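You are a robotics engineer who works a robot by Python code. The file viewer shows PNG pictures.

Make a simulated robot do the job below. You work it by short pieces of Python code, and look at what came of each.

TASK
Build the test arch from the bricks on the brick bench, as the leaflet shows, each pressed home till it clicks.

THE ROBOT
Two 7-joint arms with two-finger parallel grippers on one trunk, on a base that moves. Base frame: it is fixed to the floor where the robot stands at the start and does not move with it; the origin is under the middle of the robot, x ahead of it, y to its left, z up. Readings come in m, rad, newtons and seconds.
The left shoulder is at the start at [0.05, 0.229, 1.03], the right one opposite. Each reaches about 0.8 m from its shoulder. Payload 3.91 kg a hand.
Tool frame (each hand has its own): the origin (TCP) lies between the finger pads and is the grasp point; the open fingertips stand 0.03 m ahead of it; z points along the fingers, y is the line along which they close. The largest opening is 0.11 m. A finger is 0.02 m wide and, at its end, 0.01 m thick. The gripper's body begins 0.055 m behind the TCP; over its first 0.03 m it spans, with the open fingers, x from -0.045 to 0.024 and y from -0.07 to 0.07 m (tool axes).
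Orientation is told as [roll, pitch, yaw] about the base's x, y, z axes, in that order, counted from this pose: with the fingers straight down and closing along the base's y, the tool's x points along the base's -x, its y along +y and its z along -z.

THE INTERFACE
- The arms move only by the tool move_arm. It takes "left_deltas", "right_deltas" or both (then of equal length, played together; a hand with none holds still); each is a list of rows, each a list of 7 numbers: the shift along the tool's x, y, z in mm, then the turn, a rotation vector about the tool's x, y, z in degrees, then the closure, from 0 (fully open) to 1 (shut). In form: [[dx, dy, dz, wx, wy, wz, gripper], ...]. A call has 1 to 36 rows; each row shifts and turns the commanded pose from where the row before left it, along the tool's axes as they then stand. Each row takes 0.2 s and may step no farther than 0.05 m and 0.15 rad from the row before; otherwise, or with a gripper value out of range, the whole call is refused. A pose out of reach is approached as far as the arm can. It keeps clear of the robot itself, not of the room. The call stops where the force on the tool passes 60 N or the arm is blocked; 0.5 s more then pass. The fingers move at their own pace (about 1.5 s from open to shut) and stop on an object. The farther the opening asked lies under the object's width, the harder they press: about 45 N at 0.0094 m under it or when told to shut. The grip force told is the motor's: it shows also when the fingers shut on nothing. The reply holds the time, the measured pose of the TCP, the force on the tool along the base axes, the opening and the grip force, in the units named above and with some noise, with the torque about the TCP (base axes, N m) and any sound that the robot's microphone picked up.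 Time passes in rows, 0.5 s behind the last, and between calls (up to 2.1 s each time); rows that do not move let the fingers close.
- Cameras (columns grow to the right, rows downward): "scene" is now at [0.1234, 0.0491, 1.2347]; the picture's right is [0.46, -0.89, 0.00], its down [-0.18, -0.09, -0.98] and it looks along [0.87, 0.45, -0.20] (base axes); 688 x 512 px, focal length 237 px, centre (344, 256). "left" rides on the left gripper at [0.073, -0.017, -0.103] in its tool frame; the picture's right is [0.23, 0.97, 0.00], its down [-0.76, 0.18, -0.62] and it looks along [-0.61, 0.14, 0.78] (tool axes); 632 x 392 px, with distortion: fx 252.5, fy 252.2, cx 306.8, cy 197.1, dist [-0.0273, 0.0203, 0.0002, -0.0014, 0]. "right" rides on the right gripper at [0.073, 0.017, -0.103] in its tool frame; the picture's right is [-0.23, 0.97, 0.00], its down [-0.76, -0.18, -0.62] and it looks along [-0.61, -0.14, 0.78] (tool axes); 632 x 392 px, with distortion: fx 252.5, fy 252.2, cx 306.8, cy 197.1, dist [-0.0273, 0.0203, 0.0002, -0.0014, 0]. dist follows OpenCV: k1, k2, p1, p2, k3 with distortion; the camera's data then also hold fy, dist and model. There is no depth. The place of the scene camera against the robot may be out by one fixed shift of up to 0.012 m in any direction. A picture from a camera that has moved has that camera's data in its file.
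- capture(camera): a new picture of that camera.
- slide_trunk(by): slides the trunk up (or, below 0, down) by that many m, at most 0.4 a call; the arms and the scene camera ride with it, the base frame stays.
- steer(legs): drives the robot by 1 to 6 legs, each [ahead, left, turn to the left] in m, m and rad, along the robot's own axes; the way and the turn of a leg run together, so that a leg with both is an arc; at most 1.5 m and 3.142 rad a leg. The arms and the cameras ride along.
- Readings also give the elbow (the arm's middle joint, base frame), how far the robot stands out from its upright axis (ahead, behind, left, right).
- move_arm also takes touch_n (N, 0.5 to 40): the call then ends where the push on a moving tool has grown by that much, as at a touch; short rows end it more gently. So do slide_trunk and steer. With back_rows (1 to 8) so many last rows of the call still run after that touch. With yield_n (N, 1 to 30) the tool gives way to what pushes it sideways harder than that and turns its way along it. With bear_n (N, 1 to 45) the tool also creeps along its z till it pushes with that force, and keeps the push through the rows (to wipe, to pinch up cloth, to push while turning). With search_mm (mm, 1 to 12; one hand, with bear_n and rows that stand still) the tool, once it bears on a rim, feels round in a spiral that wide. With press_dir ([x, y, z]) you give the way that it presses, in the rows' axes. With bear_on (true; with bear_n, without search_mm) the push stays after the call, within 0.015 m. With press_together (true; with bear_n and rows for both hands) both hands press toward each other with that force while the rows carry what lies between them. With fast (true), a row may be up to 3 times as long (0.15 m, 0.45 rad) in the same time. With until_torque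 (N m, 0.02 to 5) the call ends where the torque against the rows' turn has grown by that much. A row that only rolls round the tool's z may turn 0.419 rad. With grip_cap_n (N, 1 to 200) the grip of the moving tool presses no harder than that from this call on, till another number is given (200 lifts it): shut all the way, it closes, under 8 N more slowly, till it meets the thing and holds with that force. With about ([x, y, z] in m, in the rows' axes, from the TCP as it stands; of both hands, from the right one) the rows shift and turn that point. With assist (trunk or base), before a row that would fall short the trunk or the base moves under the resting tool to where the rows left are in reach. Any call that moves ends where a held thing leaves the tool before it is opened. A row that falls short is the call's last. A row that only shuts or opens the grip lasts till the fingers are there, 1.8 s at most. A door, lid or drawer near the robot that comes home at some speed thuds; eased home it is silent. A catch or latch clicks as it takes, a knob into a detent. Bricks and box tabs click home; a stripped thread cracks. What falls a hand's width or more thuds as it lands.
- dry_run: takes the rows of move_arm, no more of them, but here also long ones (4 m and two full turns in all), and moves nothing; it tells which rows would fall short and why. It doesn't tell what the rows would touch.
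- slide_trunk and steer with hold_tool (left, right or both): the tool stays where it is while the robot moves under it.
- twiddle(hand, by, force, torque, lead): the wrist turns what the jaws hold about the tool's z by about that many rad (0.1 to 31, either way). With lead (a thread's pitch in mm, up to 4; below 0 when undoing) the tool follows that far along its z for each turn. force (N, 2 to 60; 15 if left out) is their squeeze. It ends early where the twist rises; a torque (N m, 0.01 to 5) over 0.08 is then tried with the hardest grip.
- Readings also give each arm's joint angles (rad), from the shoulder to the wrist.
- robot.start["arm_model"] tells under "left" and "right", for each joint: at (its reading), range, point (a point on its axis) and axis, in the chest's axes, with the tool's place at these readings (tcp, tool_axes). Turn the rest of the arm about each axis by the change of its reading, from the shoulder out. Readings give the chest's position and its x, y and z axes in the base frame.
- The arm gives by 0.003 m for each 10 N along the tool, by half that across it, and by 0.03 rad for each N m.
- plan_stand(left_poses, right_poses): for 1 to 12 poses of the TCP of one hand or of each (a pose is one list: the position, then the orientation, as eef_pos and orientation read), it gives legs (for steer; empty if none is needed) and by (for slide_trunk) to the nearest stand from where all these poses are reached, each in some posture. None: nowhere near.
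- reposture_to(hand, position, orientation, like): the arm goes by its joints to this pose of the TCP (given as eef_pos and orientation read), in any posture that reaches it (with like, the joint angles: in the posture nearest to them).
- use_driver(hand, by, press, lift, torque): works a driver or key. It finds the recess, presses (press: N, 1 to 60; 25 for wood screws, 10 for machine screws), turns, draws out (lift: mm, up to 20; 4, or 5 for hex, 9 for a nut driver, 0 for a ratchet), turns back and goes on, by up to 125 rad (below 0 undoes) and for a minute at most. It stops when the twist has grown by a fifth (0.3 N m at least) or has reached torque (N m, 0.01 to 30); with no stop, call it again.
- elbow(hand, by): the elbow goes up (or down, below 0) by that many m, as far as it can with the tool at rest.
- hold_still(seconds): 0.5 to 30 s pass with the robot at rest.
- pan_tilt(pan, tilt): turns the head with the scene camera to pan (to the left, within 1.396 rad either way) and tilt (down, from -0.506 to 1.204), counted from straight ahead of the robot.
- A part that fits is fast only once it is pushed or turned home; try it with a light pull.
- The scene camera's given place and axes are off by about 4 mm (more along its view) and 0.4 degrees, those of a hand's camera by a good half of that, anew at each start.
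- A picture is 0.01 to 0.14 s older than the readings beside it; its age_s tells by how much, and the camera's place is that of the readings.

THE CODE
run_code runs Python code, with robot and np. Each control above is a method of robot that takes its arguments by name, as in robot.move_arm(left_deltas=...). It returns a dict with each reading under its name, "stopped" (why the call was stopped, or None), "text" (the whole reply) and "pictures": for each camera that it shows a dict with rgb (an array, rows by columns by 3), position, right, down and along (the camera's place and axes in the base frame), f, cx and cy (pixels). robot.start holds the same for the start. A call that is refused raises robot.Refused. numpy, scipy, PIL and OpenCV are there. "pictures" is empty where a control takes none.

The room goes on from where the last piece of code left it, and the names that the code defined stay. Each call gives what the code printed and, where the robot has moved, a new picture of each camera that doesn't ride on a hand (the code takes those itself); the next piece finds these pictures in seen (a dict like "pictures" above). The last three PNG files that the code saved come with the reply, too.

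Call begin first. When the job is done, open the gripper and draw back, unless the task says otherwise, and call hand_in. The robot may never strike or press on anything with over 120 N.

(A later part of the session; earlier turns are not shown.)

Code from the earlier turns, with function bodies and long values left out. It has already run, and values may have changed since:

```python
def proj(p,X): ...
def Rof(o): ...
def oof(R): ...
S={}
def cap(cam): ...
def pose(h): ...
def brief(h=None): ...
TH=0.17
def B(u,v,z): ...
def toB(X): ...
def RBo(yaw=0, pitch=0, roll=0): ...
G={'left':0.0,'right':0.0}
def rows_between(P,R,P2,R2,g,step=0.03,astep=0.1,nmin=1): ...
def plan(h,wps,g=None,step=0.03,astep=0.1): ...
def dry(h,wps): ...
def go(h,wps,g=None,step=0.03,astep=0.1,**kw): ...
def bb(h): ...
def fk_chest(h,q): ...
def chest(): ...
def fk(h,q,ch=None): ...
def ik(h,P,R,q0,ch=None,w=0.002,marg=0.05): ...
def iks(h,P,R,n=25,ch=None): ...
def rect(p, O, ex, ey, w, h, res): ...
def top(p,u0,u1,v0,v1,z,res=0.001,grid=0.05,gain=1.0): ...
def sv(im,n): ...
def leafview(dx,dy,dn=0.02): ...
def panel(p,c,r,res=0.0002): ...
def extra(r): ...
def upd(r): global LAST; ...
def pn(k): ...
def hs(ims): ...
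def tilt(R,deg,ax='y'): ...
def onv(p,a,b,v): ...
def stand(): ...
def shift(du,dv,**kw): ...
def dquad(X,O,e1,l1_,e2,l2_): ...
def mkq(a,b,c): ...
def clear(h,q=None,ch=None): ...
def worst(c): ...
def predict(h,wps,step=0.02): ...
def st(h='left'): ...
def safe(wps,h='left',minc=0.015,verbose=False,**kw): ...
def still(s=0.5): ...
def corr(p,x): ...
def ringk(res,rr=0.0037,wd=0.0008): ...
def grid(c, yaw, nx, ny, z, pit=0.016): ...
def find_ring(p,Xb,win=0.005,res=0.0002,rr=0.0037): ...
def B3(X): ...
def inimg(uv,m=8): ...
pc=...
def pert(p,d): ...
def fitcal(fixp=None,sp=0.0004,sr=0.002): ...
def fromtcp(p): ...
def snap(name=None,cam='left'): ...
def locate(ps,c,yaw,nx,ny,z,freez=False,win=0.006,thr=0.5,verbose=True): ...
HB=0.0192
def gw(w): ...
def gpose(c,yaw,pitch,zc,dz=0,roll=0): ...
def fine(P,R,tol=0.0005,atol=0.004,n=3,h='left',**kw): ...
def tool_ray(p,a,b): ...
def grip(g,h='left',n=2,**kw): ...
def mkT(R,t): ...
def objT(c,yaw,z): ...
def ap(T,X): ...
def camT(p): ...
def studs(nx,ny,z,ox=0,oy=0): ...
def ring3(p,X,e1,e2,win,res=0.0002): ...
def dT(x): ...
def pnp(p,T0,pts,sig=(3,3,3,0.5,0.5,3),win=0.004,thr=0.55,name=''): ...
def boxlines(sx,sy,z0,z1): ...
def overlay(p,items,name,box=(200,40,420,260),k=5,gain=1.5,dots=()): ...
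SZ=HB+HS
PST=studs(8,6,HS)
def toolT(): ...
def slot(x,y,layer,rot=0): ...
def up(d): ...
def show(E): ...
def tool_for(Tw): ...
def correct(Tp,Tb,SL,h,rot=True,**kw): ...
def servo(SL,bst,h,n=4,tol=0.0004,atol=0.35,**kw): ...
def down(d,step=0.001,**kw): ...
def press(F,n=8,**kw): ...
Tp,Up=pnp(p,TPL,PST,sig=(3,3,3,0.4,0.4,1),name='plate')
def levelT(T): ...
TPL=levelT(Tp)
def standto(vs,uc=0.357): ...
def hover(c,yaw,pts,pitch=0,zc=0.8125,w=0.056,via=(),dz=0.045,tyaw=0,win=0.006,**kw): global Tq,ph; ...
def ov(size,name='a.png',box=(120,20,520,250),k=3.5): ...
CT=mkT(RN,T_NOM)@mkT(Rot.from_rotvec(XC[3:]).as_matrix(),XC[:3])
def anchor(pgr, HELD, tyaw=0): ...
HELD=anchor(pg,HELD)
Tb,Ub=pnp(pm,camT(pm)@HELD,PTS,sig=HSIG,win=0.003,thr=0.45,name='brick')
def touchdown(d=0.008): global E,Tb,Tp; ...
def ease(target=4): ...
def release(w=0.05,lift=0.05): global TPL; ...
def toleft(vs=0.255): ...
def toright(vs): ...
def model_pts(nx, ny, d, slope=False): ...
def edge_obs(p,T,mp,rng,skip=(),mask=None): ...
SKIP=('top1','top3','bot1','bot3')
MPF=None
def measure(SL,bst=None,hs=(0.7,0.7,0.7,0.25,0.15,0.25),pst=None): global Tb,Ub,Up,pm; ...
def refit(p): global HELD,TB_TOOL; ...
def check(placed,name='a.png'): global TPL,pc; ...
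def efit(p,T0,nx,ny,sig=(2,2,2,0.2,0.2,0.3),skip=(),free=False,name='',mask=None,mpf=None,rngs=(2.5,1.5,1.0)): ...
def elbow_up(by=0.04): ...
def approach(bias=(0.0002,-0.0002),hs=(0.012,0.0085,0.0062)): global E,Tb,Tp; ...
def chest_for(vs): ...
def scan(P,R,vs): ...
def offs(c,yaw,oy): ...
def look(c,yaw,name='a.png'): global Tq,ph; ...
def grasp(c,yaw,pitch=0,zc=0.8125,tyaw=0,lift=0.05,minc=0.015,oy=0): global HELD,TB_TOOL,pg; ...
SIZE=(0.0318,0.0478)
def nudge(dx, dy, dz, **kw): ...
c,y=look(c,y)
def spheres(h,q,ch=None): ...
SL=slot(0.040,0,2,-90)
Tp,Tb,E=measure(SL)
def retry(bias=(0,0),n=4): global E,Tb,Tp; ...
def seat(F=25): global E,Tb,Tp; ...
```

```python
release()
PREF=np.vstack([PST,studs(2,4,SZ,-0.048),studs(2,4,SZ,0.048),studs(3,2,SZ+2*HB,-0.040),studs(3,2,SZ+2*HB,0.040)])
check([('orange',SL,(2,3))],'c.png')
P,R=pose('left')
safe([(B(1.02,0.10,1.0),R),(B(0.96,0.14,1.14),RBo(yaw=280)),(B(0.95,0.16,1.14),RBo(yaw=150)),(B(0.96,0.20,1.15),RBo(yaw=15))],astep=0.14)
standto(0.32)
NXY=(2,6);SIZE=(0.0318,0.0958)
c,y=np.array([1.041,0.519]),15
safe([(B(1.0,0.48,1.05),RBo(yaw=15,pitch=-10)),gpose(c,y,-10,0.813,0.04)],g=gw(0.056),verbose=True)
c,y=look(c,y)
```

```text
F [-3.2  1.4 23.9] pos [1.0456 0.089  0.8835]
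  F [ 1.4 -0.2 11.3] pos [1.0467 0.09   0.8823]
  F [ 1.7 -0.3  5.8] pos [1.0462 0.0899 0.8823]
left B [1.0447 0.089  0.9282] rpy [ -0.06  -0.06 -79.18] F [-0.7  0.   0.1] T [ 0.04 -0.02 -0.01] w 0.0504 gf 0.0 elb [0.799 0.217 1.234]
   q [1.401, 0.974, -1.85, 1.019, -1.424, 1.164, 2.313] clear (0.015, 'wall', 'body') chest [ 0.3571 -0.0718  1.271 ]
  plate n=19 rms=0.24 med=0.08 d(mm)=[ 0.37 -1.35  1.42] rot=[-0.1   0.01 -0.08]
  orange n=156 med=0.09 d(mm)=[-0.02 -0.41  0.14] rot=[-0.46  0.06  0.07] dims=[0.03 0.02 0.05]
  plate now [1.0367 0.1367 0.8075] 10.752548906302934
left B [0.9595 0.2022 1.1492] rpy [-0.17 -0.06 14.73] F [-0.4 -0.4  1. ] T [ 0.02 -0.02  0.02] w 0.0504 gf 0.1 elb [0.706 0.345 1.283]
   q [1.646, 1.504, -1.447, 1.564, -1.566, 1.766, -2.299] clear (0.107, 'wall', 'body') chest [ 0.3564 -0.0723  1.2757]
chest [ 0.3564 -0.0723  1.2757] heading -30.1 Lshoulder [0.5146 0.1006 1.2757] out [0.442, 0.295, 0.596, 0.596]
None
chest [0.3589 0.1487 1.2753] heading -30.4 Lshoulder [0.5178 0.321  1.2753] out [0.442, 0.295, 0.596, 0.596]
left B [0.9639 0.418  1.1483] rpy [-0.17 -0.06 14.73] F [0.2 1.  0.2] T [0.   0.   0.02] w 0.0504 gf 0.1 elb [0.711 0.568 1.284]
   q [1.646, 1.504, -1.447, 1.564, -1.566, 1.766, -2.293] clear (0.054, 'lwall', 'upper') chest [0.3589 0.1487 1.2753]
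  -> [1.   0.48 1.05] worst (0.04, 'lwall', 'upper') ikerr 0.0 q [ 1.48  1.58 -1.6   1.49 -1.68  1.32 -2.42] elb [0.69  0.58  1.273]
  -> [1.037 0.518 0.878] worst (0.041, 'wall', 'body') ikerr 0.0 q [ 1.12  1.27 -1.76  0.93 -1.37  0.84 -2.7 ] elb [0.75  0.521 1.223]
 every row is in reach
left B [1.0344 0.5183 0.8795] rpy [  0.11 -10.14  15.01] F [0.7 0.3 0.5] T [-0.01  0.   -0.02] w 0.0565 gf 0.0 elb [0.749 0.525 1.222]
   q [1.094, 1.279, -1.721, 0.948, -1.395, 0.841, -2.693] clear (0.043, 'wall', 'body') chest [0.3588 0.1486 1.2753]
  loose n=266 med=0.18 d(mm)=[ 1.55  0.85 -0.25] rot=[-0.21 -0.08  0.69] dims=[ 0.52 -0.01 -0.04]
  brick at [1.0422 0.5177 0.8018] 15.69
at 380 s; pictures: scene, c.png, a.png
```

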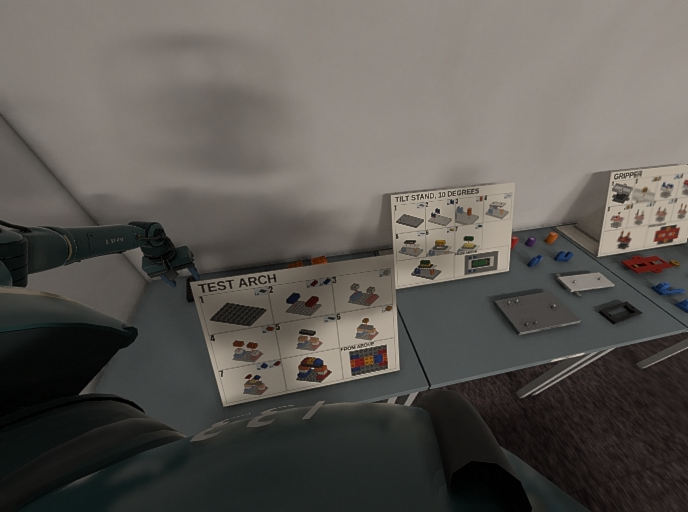

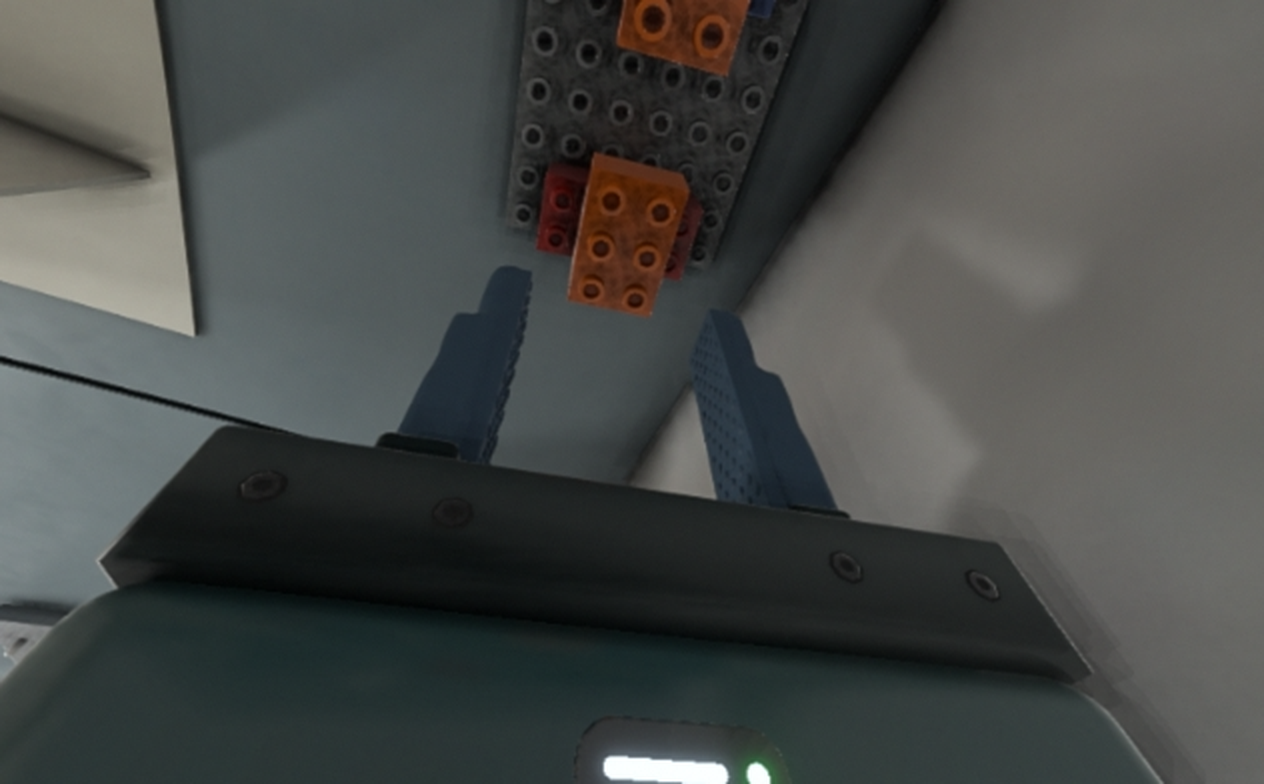

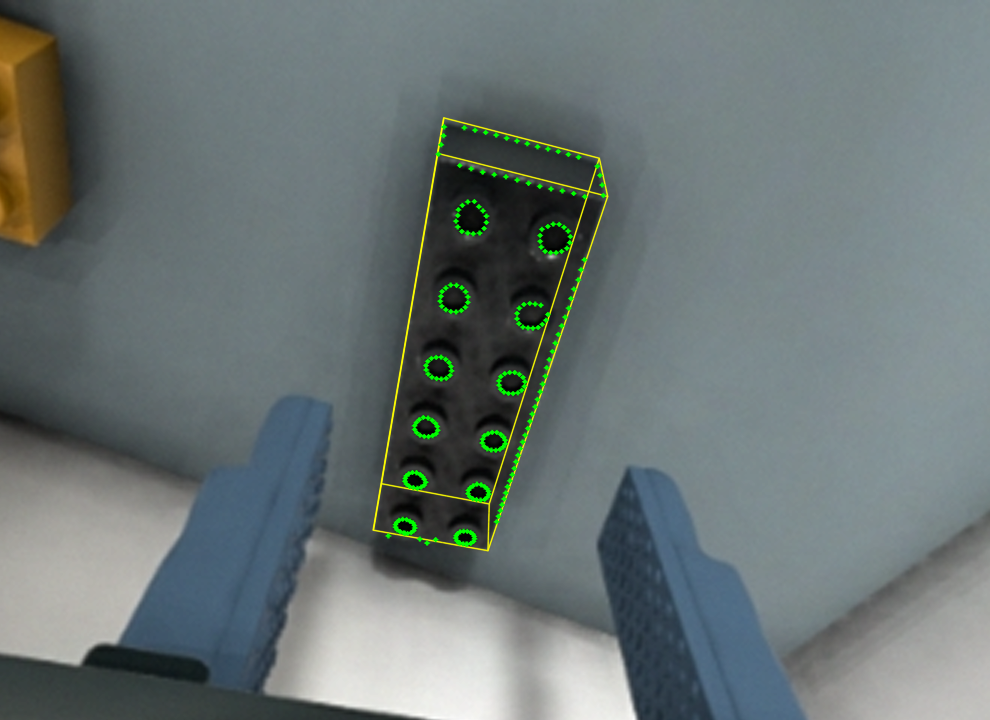

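```python
grasp(c,y,pitch=-10,zc=0.813)
safe([(B(1.0,0.48,1.05),RBo(yaw=15,pitch=-10)),(B(0.97,0.38,1.15),RBo(yaw=50,pitch=-10))],astep=0.13)
standto(0.11)
SL=slot(0,0,3,90)
safe([(B(0.99,0.14,1.10),RBo(yaw=100,pitch=-10)),tool_for(up(0.08)@TPL@SL),tool_for(up(0.02)@TPL@SL)],verbose=True,minc=0.01);still()
Tp,Tb,E=measure(SL)
ov(SIZE,box=(140,20,500,250))
```

```text
left B [1.04   0.5152 0.8365] rpy [-0.34 -9.85 15.64] F [ 0.2 -0.1 -0.1] T [-0.01  0.01  0.04] w 0.0565 gf 0.0 elb [0.76  0.495 1.196]
   q [0.993, 1.138, -1.737, 0.735, -1.236, 0.773, -2.812] clear (0.037, 'wall', 'body') chest [0.3598 0.1481 1.2775]
  fine err [ 1.1  1.  -0.8] [ 0.19 -0.03  0.27] 2
  before n=269 med=0.20 d(mm)=[ 0.12 -0.17  0.59] rot=[-0.23 -0.18  0.02] dims=[ 0.55  0.06 -0.03]
left B [1.039  0.5178 0.8369] rpy [ -0.23 -10.08  15.99] F [0.  0.1 0.3] T [-0.   -0.01  0.03] w 0.0304 gf 45.1 elb [0.763 0.497 1.196]
   q [0.998, 1.15, -1.742, 0.756, -1.251, 0.77, -2.787] clear (0.038, 'wall', 'body') chest [0.3599 0.1482 1.2775]
  gripped n=233 med=0.18 d(mm)=[-0.09 -0.24 -0.68] rot=[-0.    0.04  0.28] dims=[ 0.44 -0.05 -0.  ]
  anchor change deg [-0.12 -0.03 -0.04]
  kinematic depth 34.69999999999995 vision 35.80896328426983
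left B [1.0398 0.518  0.8866] rpy [ -0.23 -10.08  15.99] F [ 1.  -0.1 -0.1] T [ 0.02 -0.    0.01] w 0.0304 gf 45.4 elb [0.747 0.523 1.224]
   q [1.145, 1.288, -1.744, 0.955, -1.396, 0.873, -2.677] clear (0.038, 'wall', 'body') chest [0.359  0.1475 1.2702]
  refit n=236 med=0.19 d(mm)=[-0.03  0.11 -0.11] rot=[ 0.    0.   -0.01] dims=[ 0.43 -0.01  0.02]
  in tool [ 2.4584 -0.424  36.0465]
left B [0.9689 0.3789 1.1501] rpy [  0.34 -10.14  49.79] F [-0.7 -0.3 -0.1] T [ 0.02 -0.02  0.03] w 0.0304 gf 45.0 elb [0.731 0.548 1.275]
   q [1.559, 1.417, -1.346, 1.682, -1.728, 1.801, -1.511] clear (0.072, 'lwall', 'upper') chest [0.359  0.1474 1.2702]
chest [0.359  0.1474 1.2702] heading -30.4 Lshoulder [0.5179 0.3197 1.2702] out [0.468, 0.295, 0.588, 0.596]
None
chest [ 0.3564 -0.0625  1.2715] heading -30.4 Lshoulder [0.5153 0.1098 1.2714] out [0.467, 0.295, 0.589, 0.596]
left B [0.9654 0.1687 1.1501] rpy [  0.29 -10.03  49.73] F [0.6 0.6 0.8] T [-0.03 -0.    0.03] w 0.0304 gf 44.8 elb [0.73  0.341 1.274]
   q [1.559, 1.417, -1.346, 1.682, -1.728, 1.799, -1.515] clear (0.095, 'wall', 'body') chest [ 0.3564 -0.0625  1.2715]
  -> [0.99 0.14 1.1 ] worst (0.068, 'wall', 'cam') ikerr 0.0 q [ 1.47  1.24 -1.39  1.46 -1.72  1.79 -0.66] elb [0.763 0.297 1.263]
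  -> [1.037 0.133 0.981] worst (0.02, 'wall', 'cam') ikerr 0.0 q [ 1.29  1.05 -1.46  1.12 -1.76  1.51 -0.77] elb [0.789 0.25  1.225]
  -> [1.037 0.133 0.921] worst (0.02, 'wall', 'cam') ikerr 0.0 q [ 1.18  0.98 -1.48  1.01 -1.76  1.38 -0.79] elb [0.791 0.235 1.202]
 every row is in reach
left B [1.0364 0.133  0.9226] rpy [ -0.06  -9.97 100.67] F [-0.3 -1.2 -0.1] T [-0.01  0.   -0.01] w 0.0304 gf 45.0 elb [0.793 0.235 1.197]
   q [1.18, 0.984, -1.47, 1.012, -1.765, 1.386, -0.794] clear (0.02, 'wall', 'cam') chest [ 0.3552 -0.0618  1.27  ]
  plate n=10 rms=0.14 med=0.06 d(mm)=[0.03 1.39 1.03] rot=[0.14 0.04 0.27]
  brick n=234 med=0.20 d(mm)=[-0.02 -0.02 -0.06] rot=[ 0.09 -0.01 -0.04] dims=[0.25 0.12 0.02]
  brick vs slot xyz(mm) [-1.07 -0.25 20.91] rot(deg) [-0.11  0.16 -0.38]
at 397 s; pictures: scene, b.png, a.png
```

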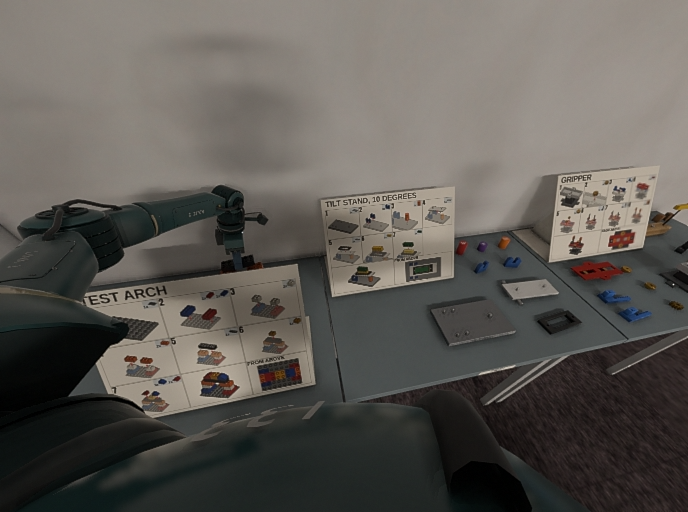

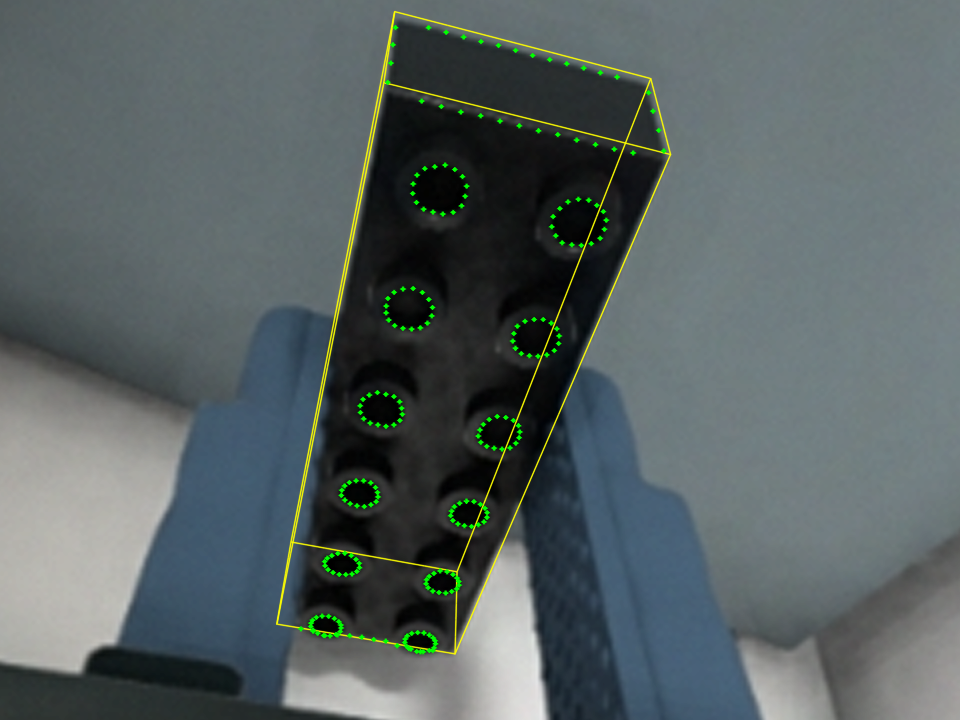

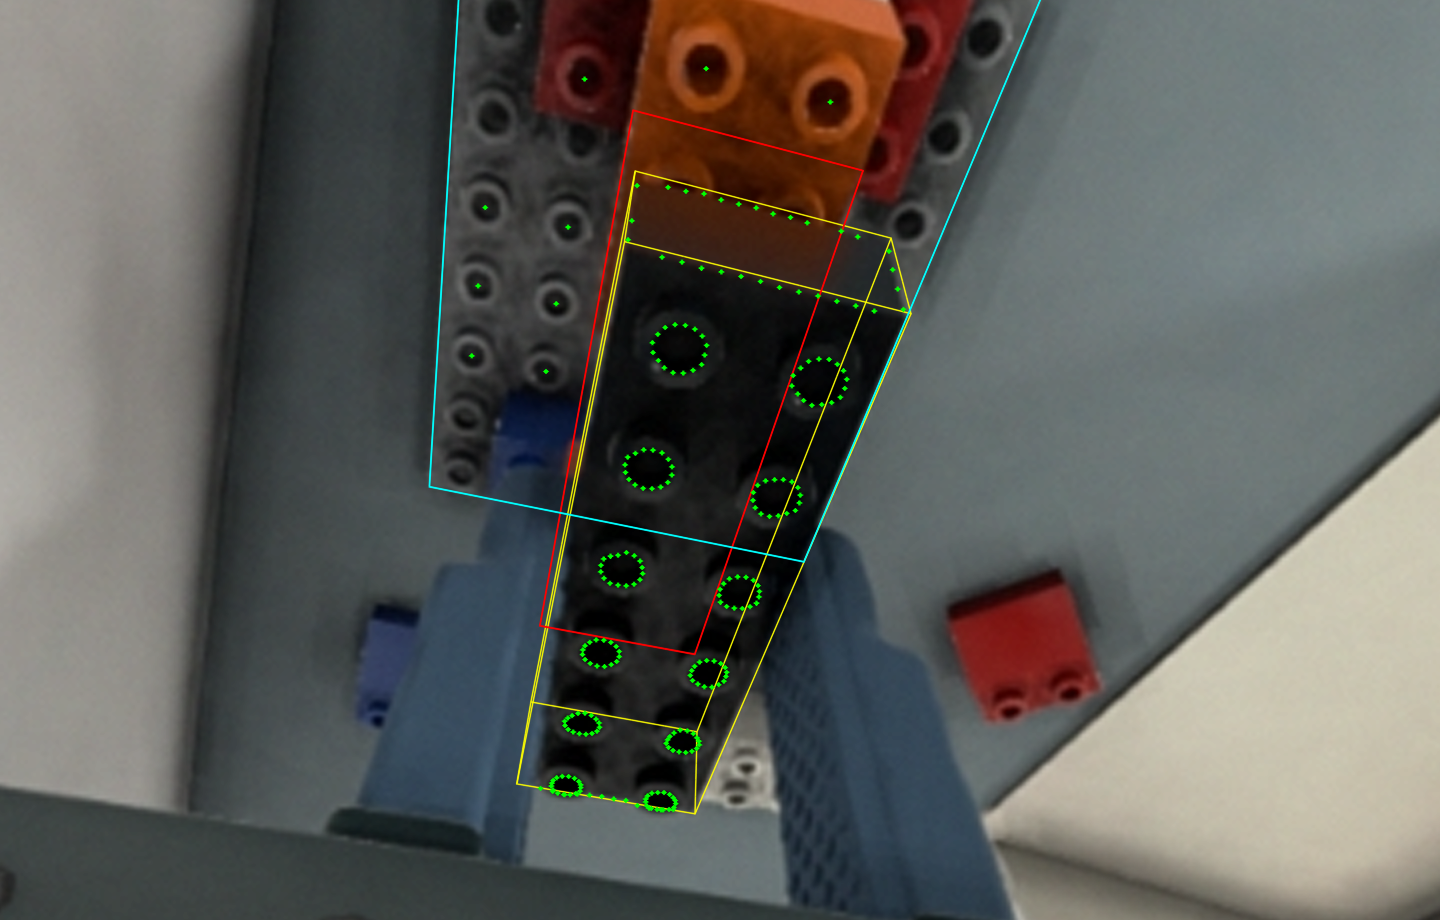

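```python
PLACED=[(-0.048,0,0,2,4),(0.048,0,0,2,4),(-0.048,0,1,2,2),(0.048,0,1,2,2),(-0.04,0,2,3,2),(0.04,0,2,3,2)]
def hit(o,X,T,lo,hi):
    Ti=np.linalg.inv(T);a=ap(Ti,o);d=ap(Ti,X)-a
    with np.errstate(divide='ignore',invalid='ignore'):
        t0=(np.array(lo)-a)/d;t1=(np.array(hi)-a)/d
    tn=np.minimum(t0,t1).max(1);tf=np.maximum(t0,t1).min(1);return (tn<tf)&(tn<0.999)&(tf>0)
def refmodel(p,T,held=True):
    cs=[PST]+[studs(nx,ny,SZ+l*HB,x,y) for x,y,l,nx,ny in PLACED];cs=np.vstack(cs)
    a=np.linspace(0,2*np.pi,12,endpoint=False);ring=np.stack([np.cos(a),np.sin(a),0*a],1)
    X=ap(T,(cs[:,None]+0.0038*ring).reshape(-1,3));o=p['position'];occ=np.zeros(len(X),bool)
    for x,y,l,nx,ny in PLACED: occ|=hit(o,X,T@slot(x,y,l),(-nx*0.008,-ny*0.008,0.001),(nx*0.008,ny*0.008,SZ-0.001))
    Tt=camT(p)@np.linalg.inv(CT);w=p['w']/2
    for s in(-1,1): occ|=hit(o,X,Tt,(-0.011,min(s*w,s*(w+0.016)),-0.06),(0.011,max(s*w,s*(w+0.016)),0.031))
    occ|=hit(o,X,Tt,(-0.05,-0.07,-0.1),(0.021,0.07,-0.054))
    if held: occ|=hit(o,X,camT(p)@HELD,(-SIZE[0]/2-0.001,-SIZE[1]/2-0.001,0),(SIZE[0]/2+0.001,SIZE[1]/2+0.001,SZ))
    vis=cs[~occ.reshape(len(cs),-1).any(1)]
    def mpf(nx,ny,d): return [(s+d['ri']*r,np.array([-r[1],r[0],0]),'hole',(0,0,1),(0,0,1)) for s in vis for r in ring]
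    return mpf,vis
def reffit(p,held=True):
    T,U_=pnp(p,TPL,PREF,sig=(3,3,3,0.4,0.4,1),name='plate(rings)',thr=0.5)
    T=levelT(T)@up((T[2,3]-TPL[2,3]));mpf,vis=refmodel(p,T,held)
    return efit(p,T,0,0,sig=(2,2,2,0.3,0.3,1),name='plate(%d holes)'%len(vis),mpf=mpf,rngs=(1.8,1.2))
def measure(SL,bst=None,hs=(0.7,0.7,0.7,0.25,0.15,0.25),pst=None):
    global pm,Tb,Ub,Up
    import io,contextlib
    pm=snap();buf=io.StringIO()
    with contextlib.redirect_stdout(buf):
        Tp,Up=reffit(pm)
        Tb,Ub=efit(pm,camT(pm)@HELD,*NXY,sig=hs,skip=SKIP,name='brick',mpf=MPF)
    if VERB: print(buf.getvalue(),end='')
    E=np.linalg.inv(Tp@SL)@Tb
    print('  brick vs slot',show(E),'n',len(Up),len(Ub))
    return Tp,Tb,E
VERB=True
Tp,Tb,E=measure(SL);Tp,Tb,E=measure(SL);ov(SIZE,box=(140,0,500,230))
VERB=False
```

```text
plate(rings) n=12 rms=0.15 med=0.06 d(mm)=[-0.    1.36  1.19] rot=[0.02 0.09 0.21]
  plate(14 holes) n=154 med=0.12 d(mm)=[-0.2   0.08 -0.6 ] rot=[ 0.12 -0.   -0.06] dims=[ 0.    0.   -0.03]
  brick n=236 med=0.18 d(mm)=[-0.03  0.01 -0.08] rot=[ 0.09 -0.01 -0.03] dims=[0.23 0.13 0.03]
  brick vs slot xyz(mm) [-1.15 -0.52 21.33] rot(deg) [-0.05  0.14 -0.24] n 154 236
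  plate(rings) n=13 rms=0.17 med=0.06 d(mm)=[-0.    1.38  1.17] rot=[0.02 0.08 0.18]
  plate(14 holes) n=154 med=0.12 d(mm)=[-0.23  0.07 -0.64] rot=[ 0.13  0.01 -0.04] dims=[ 0.    0.   -0.03]
  brick n=235 med=0.19 d(mm)=[-0.02 -0.02 -0.06] rot=[ 0.08 -0.01 -0.05] dims=[0.26 0.12 0.01]
  brick vs slot xyz(mm) [-1.14 -0.56 21.41] rot(deg) [-0.08  0.16 -0.26] n 154 235
at 397 s; pictures: a.png
```

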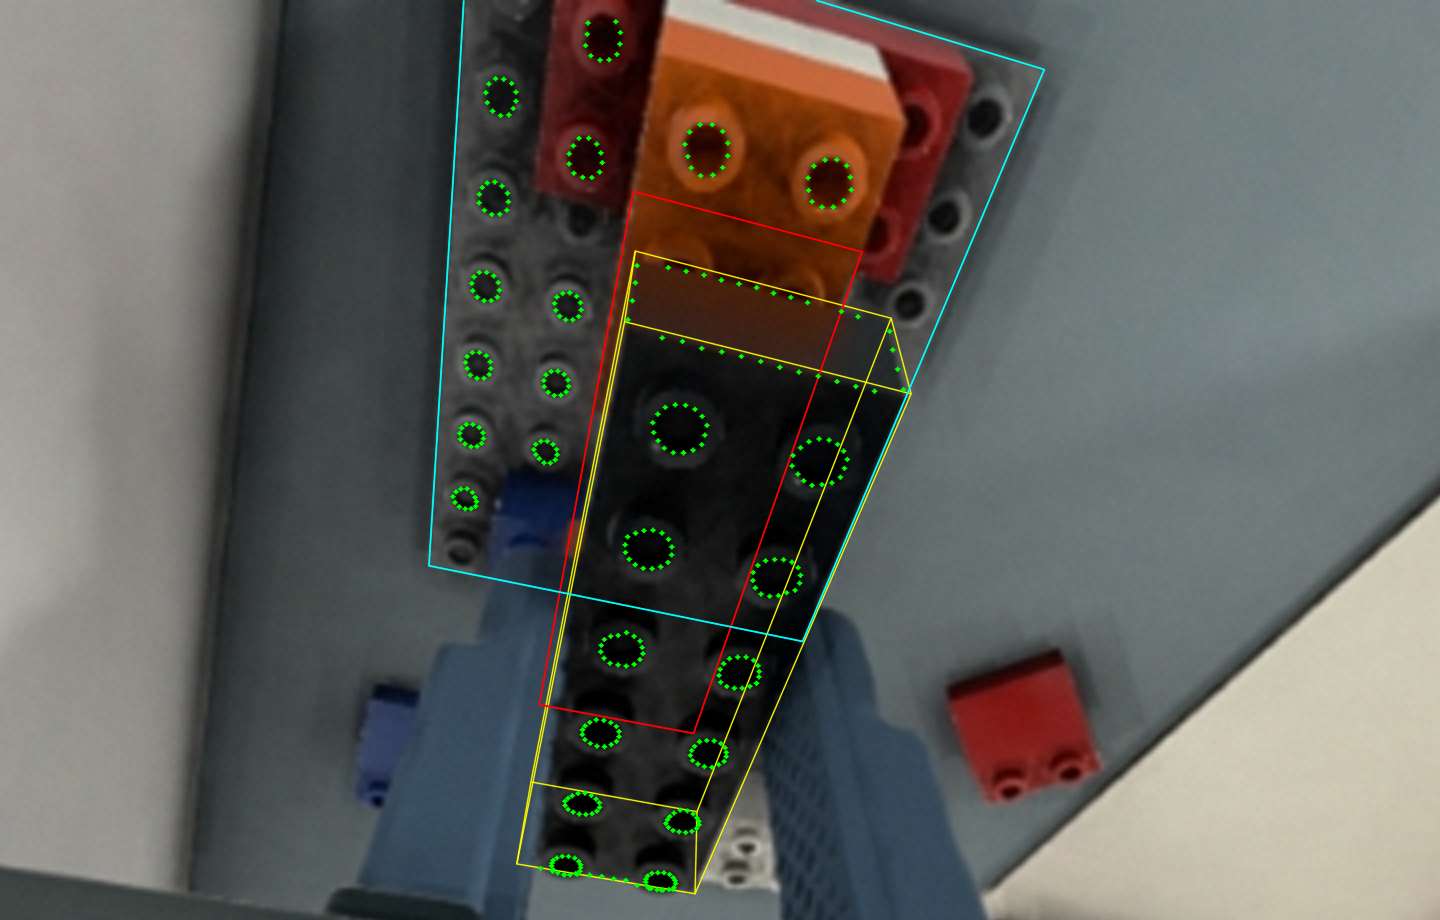

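```python
ok=False
if approach(bias=(0,0)):
    if np.abs(E[:2,3]).max()<0.0005 or E[2,3]<0.0036: ok=seat(32)
print(ok)
```

```text
brick vs slot xyz(mm) [-1.02 -0.55 21.55] rot(deg) [-0.1   0.15 -0.27] n 154 236
  brick vs slot xyz(mm) [-1.16 -1.22 11.36] rot(deg) [-0.13  0.17 -0.26] n 146 235
  brick vs slot xyz(mm) [0.05 0.27 8.14] rot(deg) [-0.09  0.13 -0.26] n 144 231
  brick vs slot xyz(mm) [0.12 0.27 6.25] rot(deg) [-0.04  0.23 -0.3 ] n 146 235
  >> stopped in row 6 (left hand): the force on the tool changed by as much as was asked; the commanded pose now lies on the row's line, as far along as the tool got
STOP stopped in row 6 (left hand): the force on the tool changed by as much as was asked; the commanded pose now lies on the row's line, as far along as the tool got
  brick vs slot xyz(mm) [ 0.28 -0.33  4.01] rot(deg) [-0.03  0.15 -0.1 ] n 148 235
left B [1.0381 0.1351 0.905 ] rpy [  0.06  -9.97 100.67] F [-0.2 -1.1 -0.1] T [0.01 0.02 0.01] w 0.0304 gf 44.8 elb [0.791 0.229 1.192]
   q [1.152, 0.956, -1.471, 0.962, -1.763, 1.351, -0.815] clear (0.019, 'wall', 'cam') chest [ 0.3554 -0.0618  1.27  ]
left B [1.0383 0.1353 0.9048] rpy [ -0.06 -10.08 100.78] F [-1.3 -0.4  9. ] T [ 0.07  0.07 -0.03] w 0.0304 gf 45.1 elb [0.79  0.227 1.19 ]
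   q [1.15, 0.951, -1.471, 0.951, -1.763, 1.349, -0.819] clear (0.018, 'wall', 'cam') chest [ 0.3547 -0.0621  1.2704]
  brick vs slot xyz(mm) [ 0.29 -0.34  3.71] rot(deg) [ 0.01  0.09 -0.19] n 147 232
not entered
False
at 406 s; pictures: scene
```

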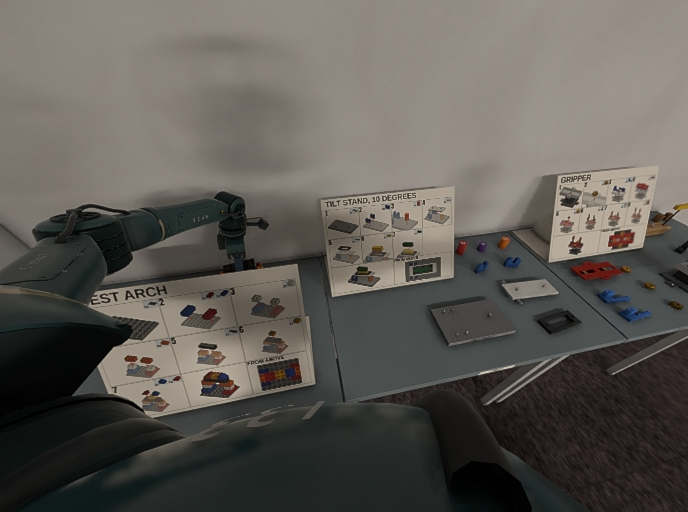

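```python
r=press(18,n=5);Tp,Tb,E=measure(SL)
if E[2,3]<0.0035 and 'click' not in r['text']:
    r=press(32,n=9);Tp,Tb,E=measure(SL)
```

```text
left B [1.0372 0.135  0.9041] rpy [ -0.06  -9.97 100.78] F [-3.5  0.5 16.9] T [ 0.09  0.14 -0.1 ] w 0.0304 gf 44.9 elb [0.793 0.227 1.192]
   q [1.148, 0.948, -1.47, 0.944, -1.763, 1.347, -0.822] clear (0.017, 'wall', 'cam') chest [ 0.3548 -0.0627  1.2698]
  brick vs slot xyz(mm) [ 0.4  -0.41  3.59] rot(deg) [-0.06  0.15 -0.21] n 148 235
at 407 s; pictures: scene
```

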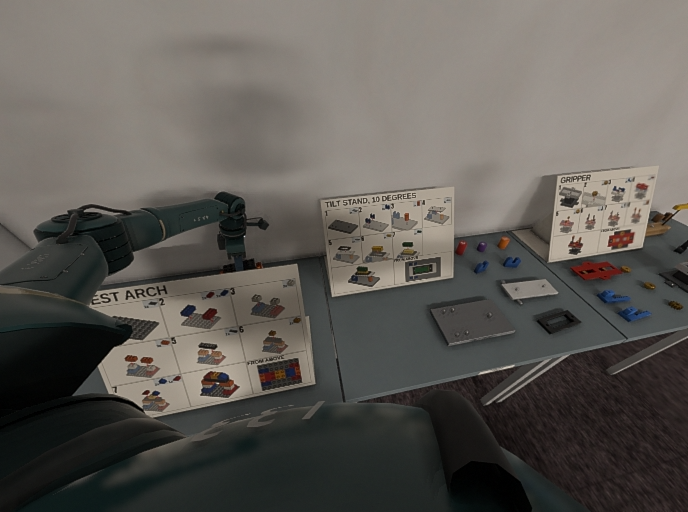

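```python
r=press(32,n=9);Tp,Tb,E=measure(SL)
```

```text
>> heard: click
left B [1.0399 0.1349 0.9013] rpy [ -0.23  -9.97 100.73] F [-2.7  2.1 31.6] T [ 0.08  0.34 -0.09] w 0.0304 gf 45.3 elb [0.793 0.221 1.188]
   q [1.141, 0.939, -1.468, 0.925, -1.763, 1.339, -0.831] clear (0.018, 'wall', 'cam') chest [ 0.3527 -0.0622  1.2702]
  brick vs slot xyz(mm) [ 0.37 -0.4   0.6 ] rot(deg) [-0.02  0.06 -0.21] n 150 231
at 409 s; pictures: scene
```

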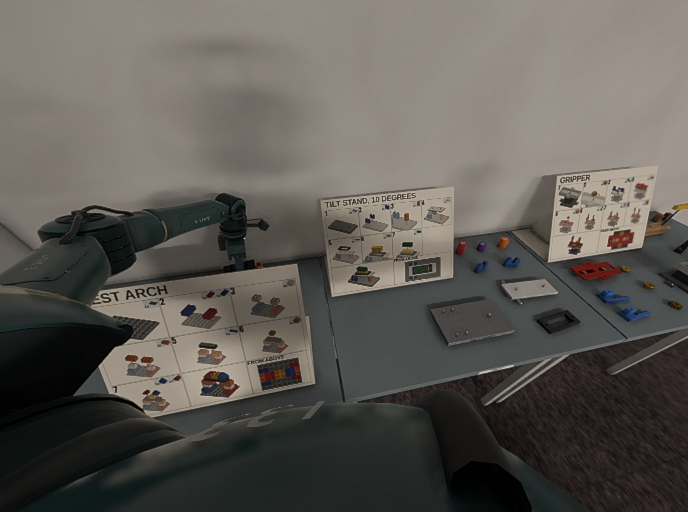

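```python
release()
PLACED.append((0,0,3,6,2))
PREF=np.vstack([PST,studs(2,4,SZ,-0.048),studs(2,4,SZ,0.048),studs(1,2,SZ+2*HB,-0.056),studs(1,2,SZ+2*HB,0.056),studs(6,2,SZ+3*HB)])
def check(placed,name='a.png',box=(130,0,490,240)):
    global TPL,pc
    still();pc=snap()
    Tp,Q=reffit(pc,held=False)
    for nm,sl,nxy in placed: efit(pc,Tp@sl,*nxy,sig=(2,2,2,0.3,0.3,1),name=nm)
    TPL=levelT(Tp);print('  plate now',toB(TPL[:3,3]),np.degrees(np.arctan2(TPL[1,0],TPL[0,0])-TH)+90)
    overlay(pc,[],name,box=box,k=4,gain=1.6)
safe([(B(1.02,0.135,1.0),RBo(yaw=60,pitch=-10)),(B(1.0,0.13,0.95),RBo(yaw=11,pitch=-20))],astep=0.13,verbose=True)
check([('black',SL,(2,6))],'c.png')
toleft(0.27)
NXY=(2,2);SIZE=(0.0318,0.0318)
c,y=np.array([1.0415,0.408]),12
safe([(B(1.02,0.41,1.03),RBo(yaw=12,pitch=-10)),gpose(c,y,-10,0.8145,0.04)],g=gw(0.056),verbose=True)
c,y=look(c,y)
```

```text
F [-2.7  2.3 31.6] pos [1.0399 0.1349 0.9013]
  F [ 2.3 -1.2 11.2] pos [1.0403 0.1348 0.9013]
  F [ 0.3 -1.7  8. ] pos [1.0403 0.1348 0.9013]
  F [ 1.2 -0.7  4.7] pos [1.0403 0.1348 0.9013]
left B [1.0389 0.1356 0.949 ] rpy [ -0.23  -9.97 100.73] F [ 0.4  0.5 -0.7] T [-0.01 -0.02 -0.02] w 0.0503 gf 0.1 elb [0.789 0.244 1.211]
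   q [1.218, 1.016, -1.452, 1.061, -1.773, 1.443, -0.787] clear (0.018, 'wall', 'cam') chest [ 0.3564 -0.0621  1.2703]
  -> [1.02  0.135 1.   ] worst (0.032, 'wall', 'body') ikerr 0.0 q [ 1.29  1.19 -1.45  1.38 -1.82  1.45 -1.35] elb [0.768 0.287 1.236]
  -> [1.   0.13 0.95] worst (0.047, 'leaf', 'cam') ikerr 0.0 q [ 1.18  1.32 -1.56  1.65 -2.05  1.07 -1.93] elb [0.741 0.321 1.235]
 every row is in reach
left B [0.9991 0.1292 0.9504] rpy [  0.06 -19.94  11.29] F [ 0.8 -0.2 -0.2] T [-0.02  0.    0.01] w 0.0503 gf 0.1 elb [0.739 0.321 1.231]
   q [1.152, 1.321, -1.52, 1.648, -2.054, 1.079, -1.923] clear (0.046, 'leaf', 'cam') chest [ 0.3564 -0.0621  1.2703]
  plate(rings) n=25 rms=0.13 med=0.06 d(mm)=[-2.64  0.59  1.34] rot=[0.12 0.09 0.18]
  plate(33 holes) n=392 med=0.11 d(mm)=[-0.03  0.14 -0.23] rot=[-0.05  0.05  0.05] dims=[ 0.    0.   -0.22]
  black n=277 med=0.17 d(mm)=[ 0.21 -0.07 -0.17] rot=[-0.15 -0.3  -0.04] dims=[ 0.19  0.33 -0.27]
  plate now [1.0369 0.1395 0.8075] 10.976762127134734
left B [0.9603 0.1969 1.1493] rpy [0.17 0.23 9.85] F [ 0.4 -0.5 -0.1] T [-0.02 -0.01  0.01] w 0.0503 gf 0.1 elb [0.71  0.352 1.269]
   q [1.45, 1.477, -1.22, 1.569, -1.583, 1.805, -2.349] clear (0.109, 'wall', 'body') chest [ 0.3564 -0.0621  1.2703]
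chest [ 0.3564 -0.0621  1.2703] heading -30.4 Lshoulder [0.5154 0.1102 1.2703] out [0.446, 0.295, 0.589, 0.596]
None
chest [0.3558 0.0964 1.2705] heading -30.4 Lshoulder [0.5148 0.2687 1.2707] out [0.446, 0.295, 0.588, 0.597]
left B [0.9612 0.3554 1.1491] rpy [0.17 0.11 9.85] F [-0.5 -1.   0.2] T [0.   0.01 0.02] w 0.0503 gf 0.0 elb [0.711 0.509 1.269]
   q [1.449, 1.477, -1.22, 1.569, -1.583, 1.803, -2.349] clear (0.109, 'wall', 'body') chest [0.3558 0.0964 1.2705]
  -> [1.02 0.41 1.03] worst (0.06, 'wall', 'body') ikerr 0.0 q [ 1.24  1.48 -1.38  1.39 -1.68  1.29 -2.47] elb [0.71  0.51  1.259]
  -> [1.037 0.407 0.879] worst (0.043, 'wall', 'body') ikerr 0.0 q [ 1.    1.24 -1.5   1.06 -1.6   0.93 -2.55] elb [0.747 0.465 1.207]
 every row is in reach
left B [1.0382 0.4078 0.8781] rpy [-0.29 -9.8  11.86] F [-0.2  0.4  0.4] T [0.02 0.03 0.  ] w 0.0565 gf 0.0 elb [0.748 0.463 1.208]
   q [1.004, 1.232, -1.499, 1.038, -1.588, 0.929, -2.571] clear (0.042, 'wall', 'body') chest [0.3555 0.0966 1.2704]
  loose n=118 med=0.09 d(mm)=[ 0.52 -2.08  0.35] rot=[ 0.02 -0.02 -1.12] dims=[-0.15  0.03  0.03]
  brick at [1.0396 0.4071 0.8023] 10.88
at 427 s; pictures: scene, c.png, a.png
```

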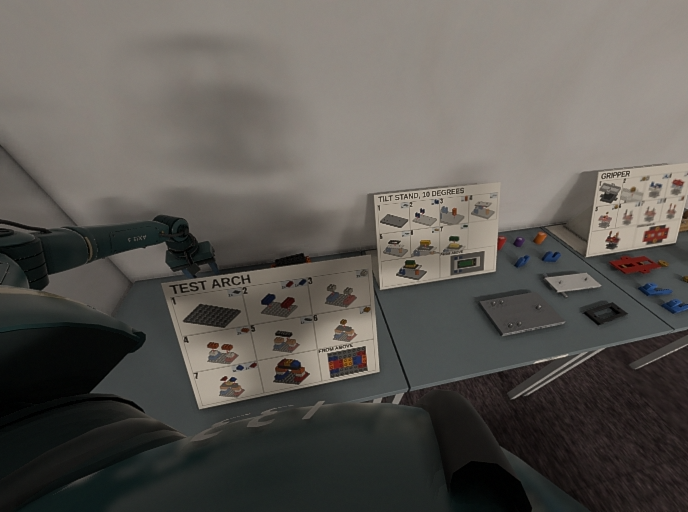

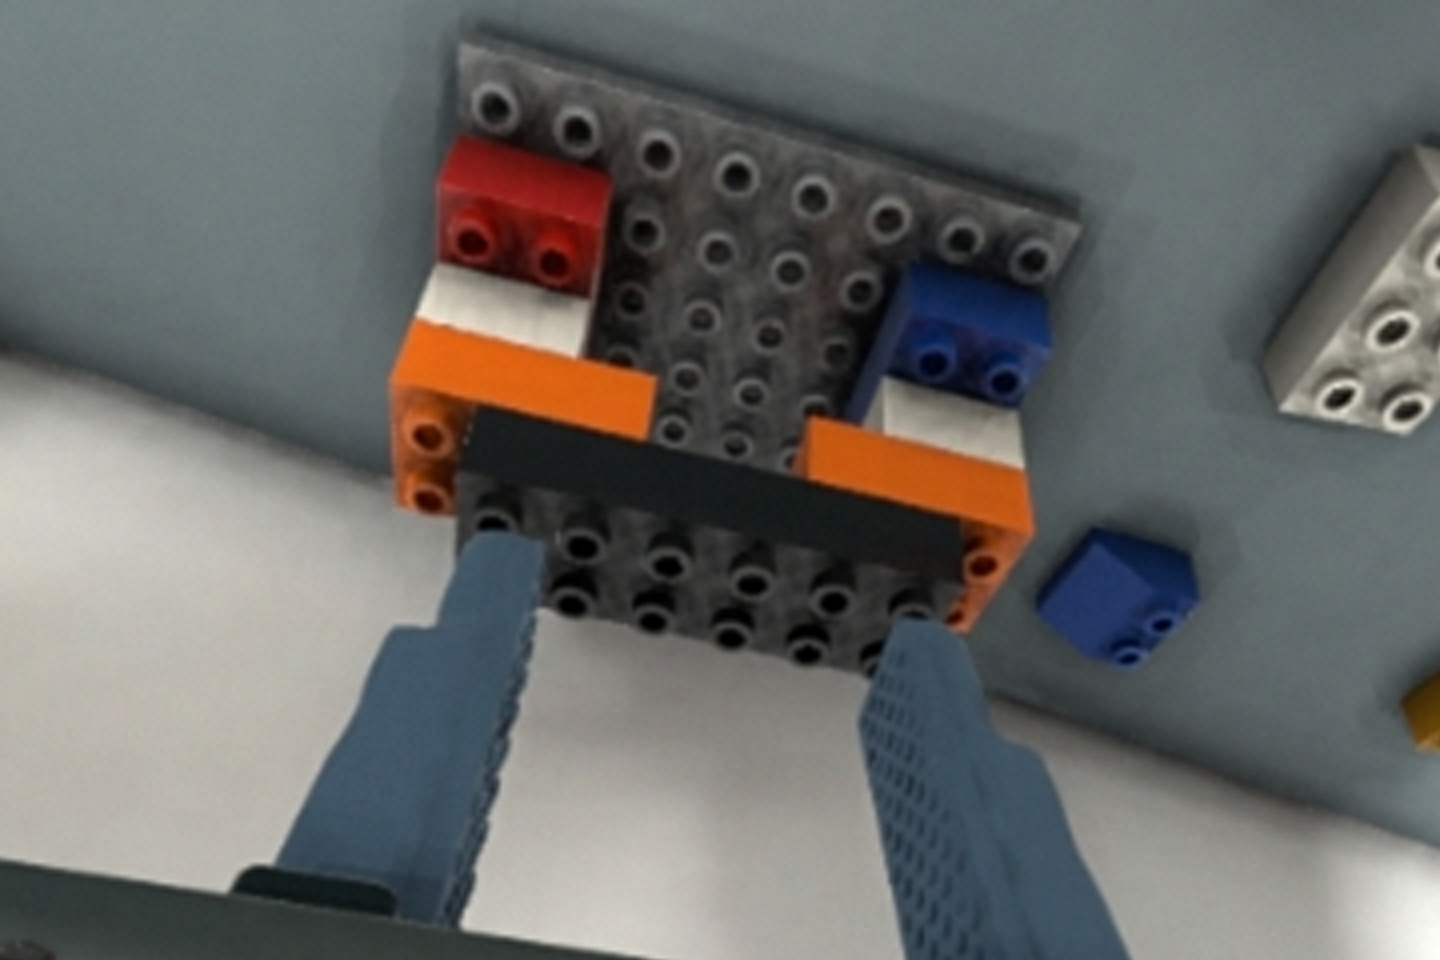

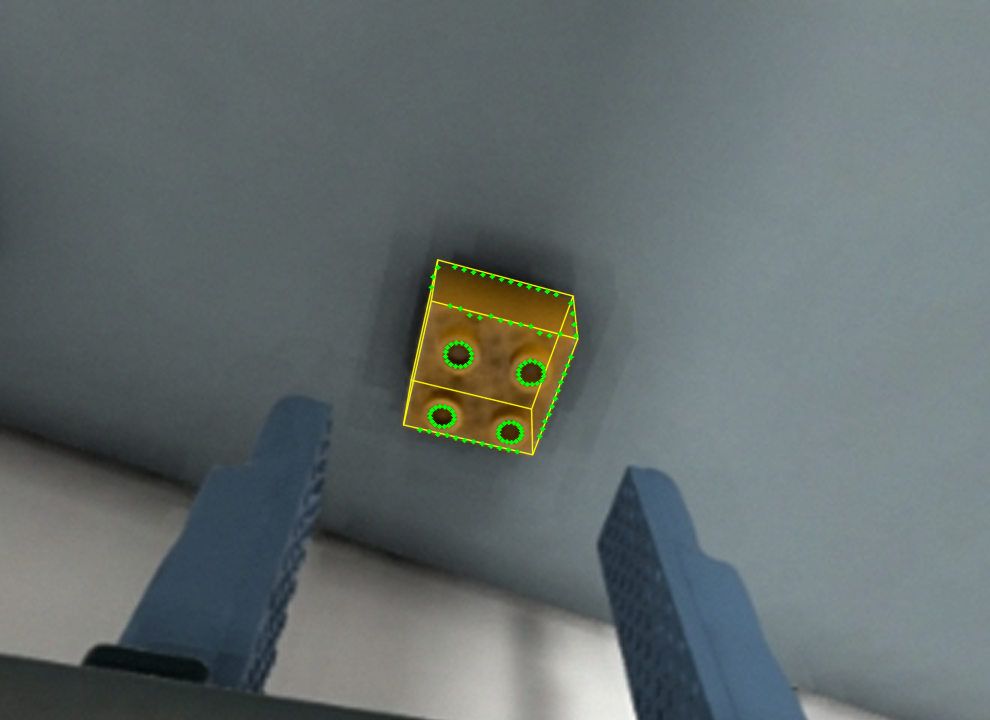

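```python
grasp(c,y,pitch=-10,zc=0.8145)
SL=slot(0,0,4,0)
safe([(B(1.02,0.38,1.0),RBo(yaw=11,pitch=-10)),tool_for(up(0.07)@TPL@SL),tool_for(up(0.02)@TPL@SL)],verbose=True);still()
VERB=True;Tp,Tb,E=measure(SL);VERB=False
ov(SIZE,box=(140,0,500,230))
```

```text
left B [1.0341 0.4051 0.8399] rpy [  0.17 -10.03  11.4 ] F [-1.1 -0.2  0.6] T [ 0.03  0.   -0.04] w 0.0565 gf 0.0 elb [0.755 0.45  1.189]
   q [0.932, 1.161, -1.506, 0.953, -1.571, 0.85, -2.595] clear (0.036, 'leaf', 'fore') chest [0.3556 0.0965 1.2704]
  fine err [-0.1  0.1 -0.7] [ 0.23  0.02 -0.24] 1
  before n=113 med=0.10 d(mm)=[-0.88  0.55  0.14] rot=[-0.04 -0.06 -0.32] dims=[-0.1   0.04  0.03]
left B [1.0355 0.4066 0.8384] rpy [  0.23 -10.03  10.6 ] F [-0.3 -0.9  0.6] T [-0.02  0.02  0.02] w 0.0305 gf 45.4 elb [0.755 0.447 1.186]
   q [0.929, 1.159, -1.503, 0.942, -1.562, 0.848, -2.621] clear (0.036, 'leaf', 'fore') chest [0.3556 0.0965 1.2704]
  gripped n=103 med=0.14 d(mm)=[1.27 0.16 0.  ] rot=[ 0.01 -0.03  0.48] dims=[-0.21  0.08  0.03]
  anchor change deg [-0.02 -0.22  0.43]
  kinematic depth 36.20000000000001 vision 38.05202262485805
left B [1.035  0.4066 0.8904] rpy [  0.23 -10.03  10.6 ] F [-0.5 -0.6 -1. ] T [ 0.03  0.   -0.02] w 0.0305 gf 45.3 elb [0.744 0.471 1.213]
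   q [1.011, 1.265, -1.482, 1.096, -1.62, 0.949, -2.56] clear (0.046, 'wall', 'body') chest [0.3556 0.0965 1.2704]
  refit n=105 med=0.24 d(mm)=[-0.13  0.74 -0.83] rot=[ 0.02 -0.01  0.04] dims=[0.29 0.16 0.04]
  in tool [ 0.5993 -0.1706 39.3832]
  -> [1.02 0.38 1.  ] worst (0.049, 'wall', 'body') ikerr 0.0 q [ 1.19  1.42 -1.4   1.4  -1.71  1.23 -2.41] elb [0.722 0.499 1.249]
  -> [1.031 0.138 0.993] worst (0.05, 'wall', 'body') ikerr 0.0 q [ 1.29  0.88 -1.42  1.29 -1.88  1.39 -1.99] elb [0.806 0.361 1.215]
  -> [1.031 0.138 0.943] worst (0.05, 'wall', 'body') ikerr 0.0 q [ 1.21  0.84 -1.44  1.23 -1.91  1.29 -2.  ] elb [0.804 0.352 1.196]
 every row is in reach
left B [1.0296 0.1391 0.9426] rpy [ -0.34 -10.03  11.06] F [-0.4  0.1  0.1] T [-0.03  0.04  0.01] w 0.0305 gf 45.5 elb [0.805 0.352 1.193]
   q [1.239, 0.857, -1.475, 1.241, -1.888, 1.278, -1.986] clear (0.051, 'wall', 'body') chest [0.3556 0.0971 1.266 ]
  plate(rings) n=19 rms=0.13 med=0.07 d(mm)=[1.42 0.47 0.8 ] rot=[-0.28 -0.17 -0.16]
  plate(26 holes) n=310 med=0.16 d(mm)=[-0.11  0.19  0.01] rot=[-0.04 -0.07  0.09] dims=[ 0.    0.   -0.14]
  brick n=104 med=0.20 d(mm)=[ 0.18 -0.76  0.72] rot=[-0.25 -0.06  0.17] dims=[-0.44  0.16  0.01]
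  brick vs slot xyz(mm) [-1.88 -2.04 20.82] rot(deg) [-0.17 -0.36  0.42] n 310 104
at 438 s; pictures: scene, b.png, a.png
```

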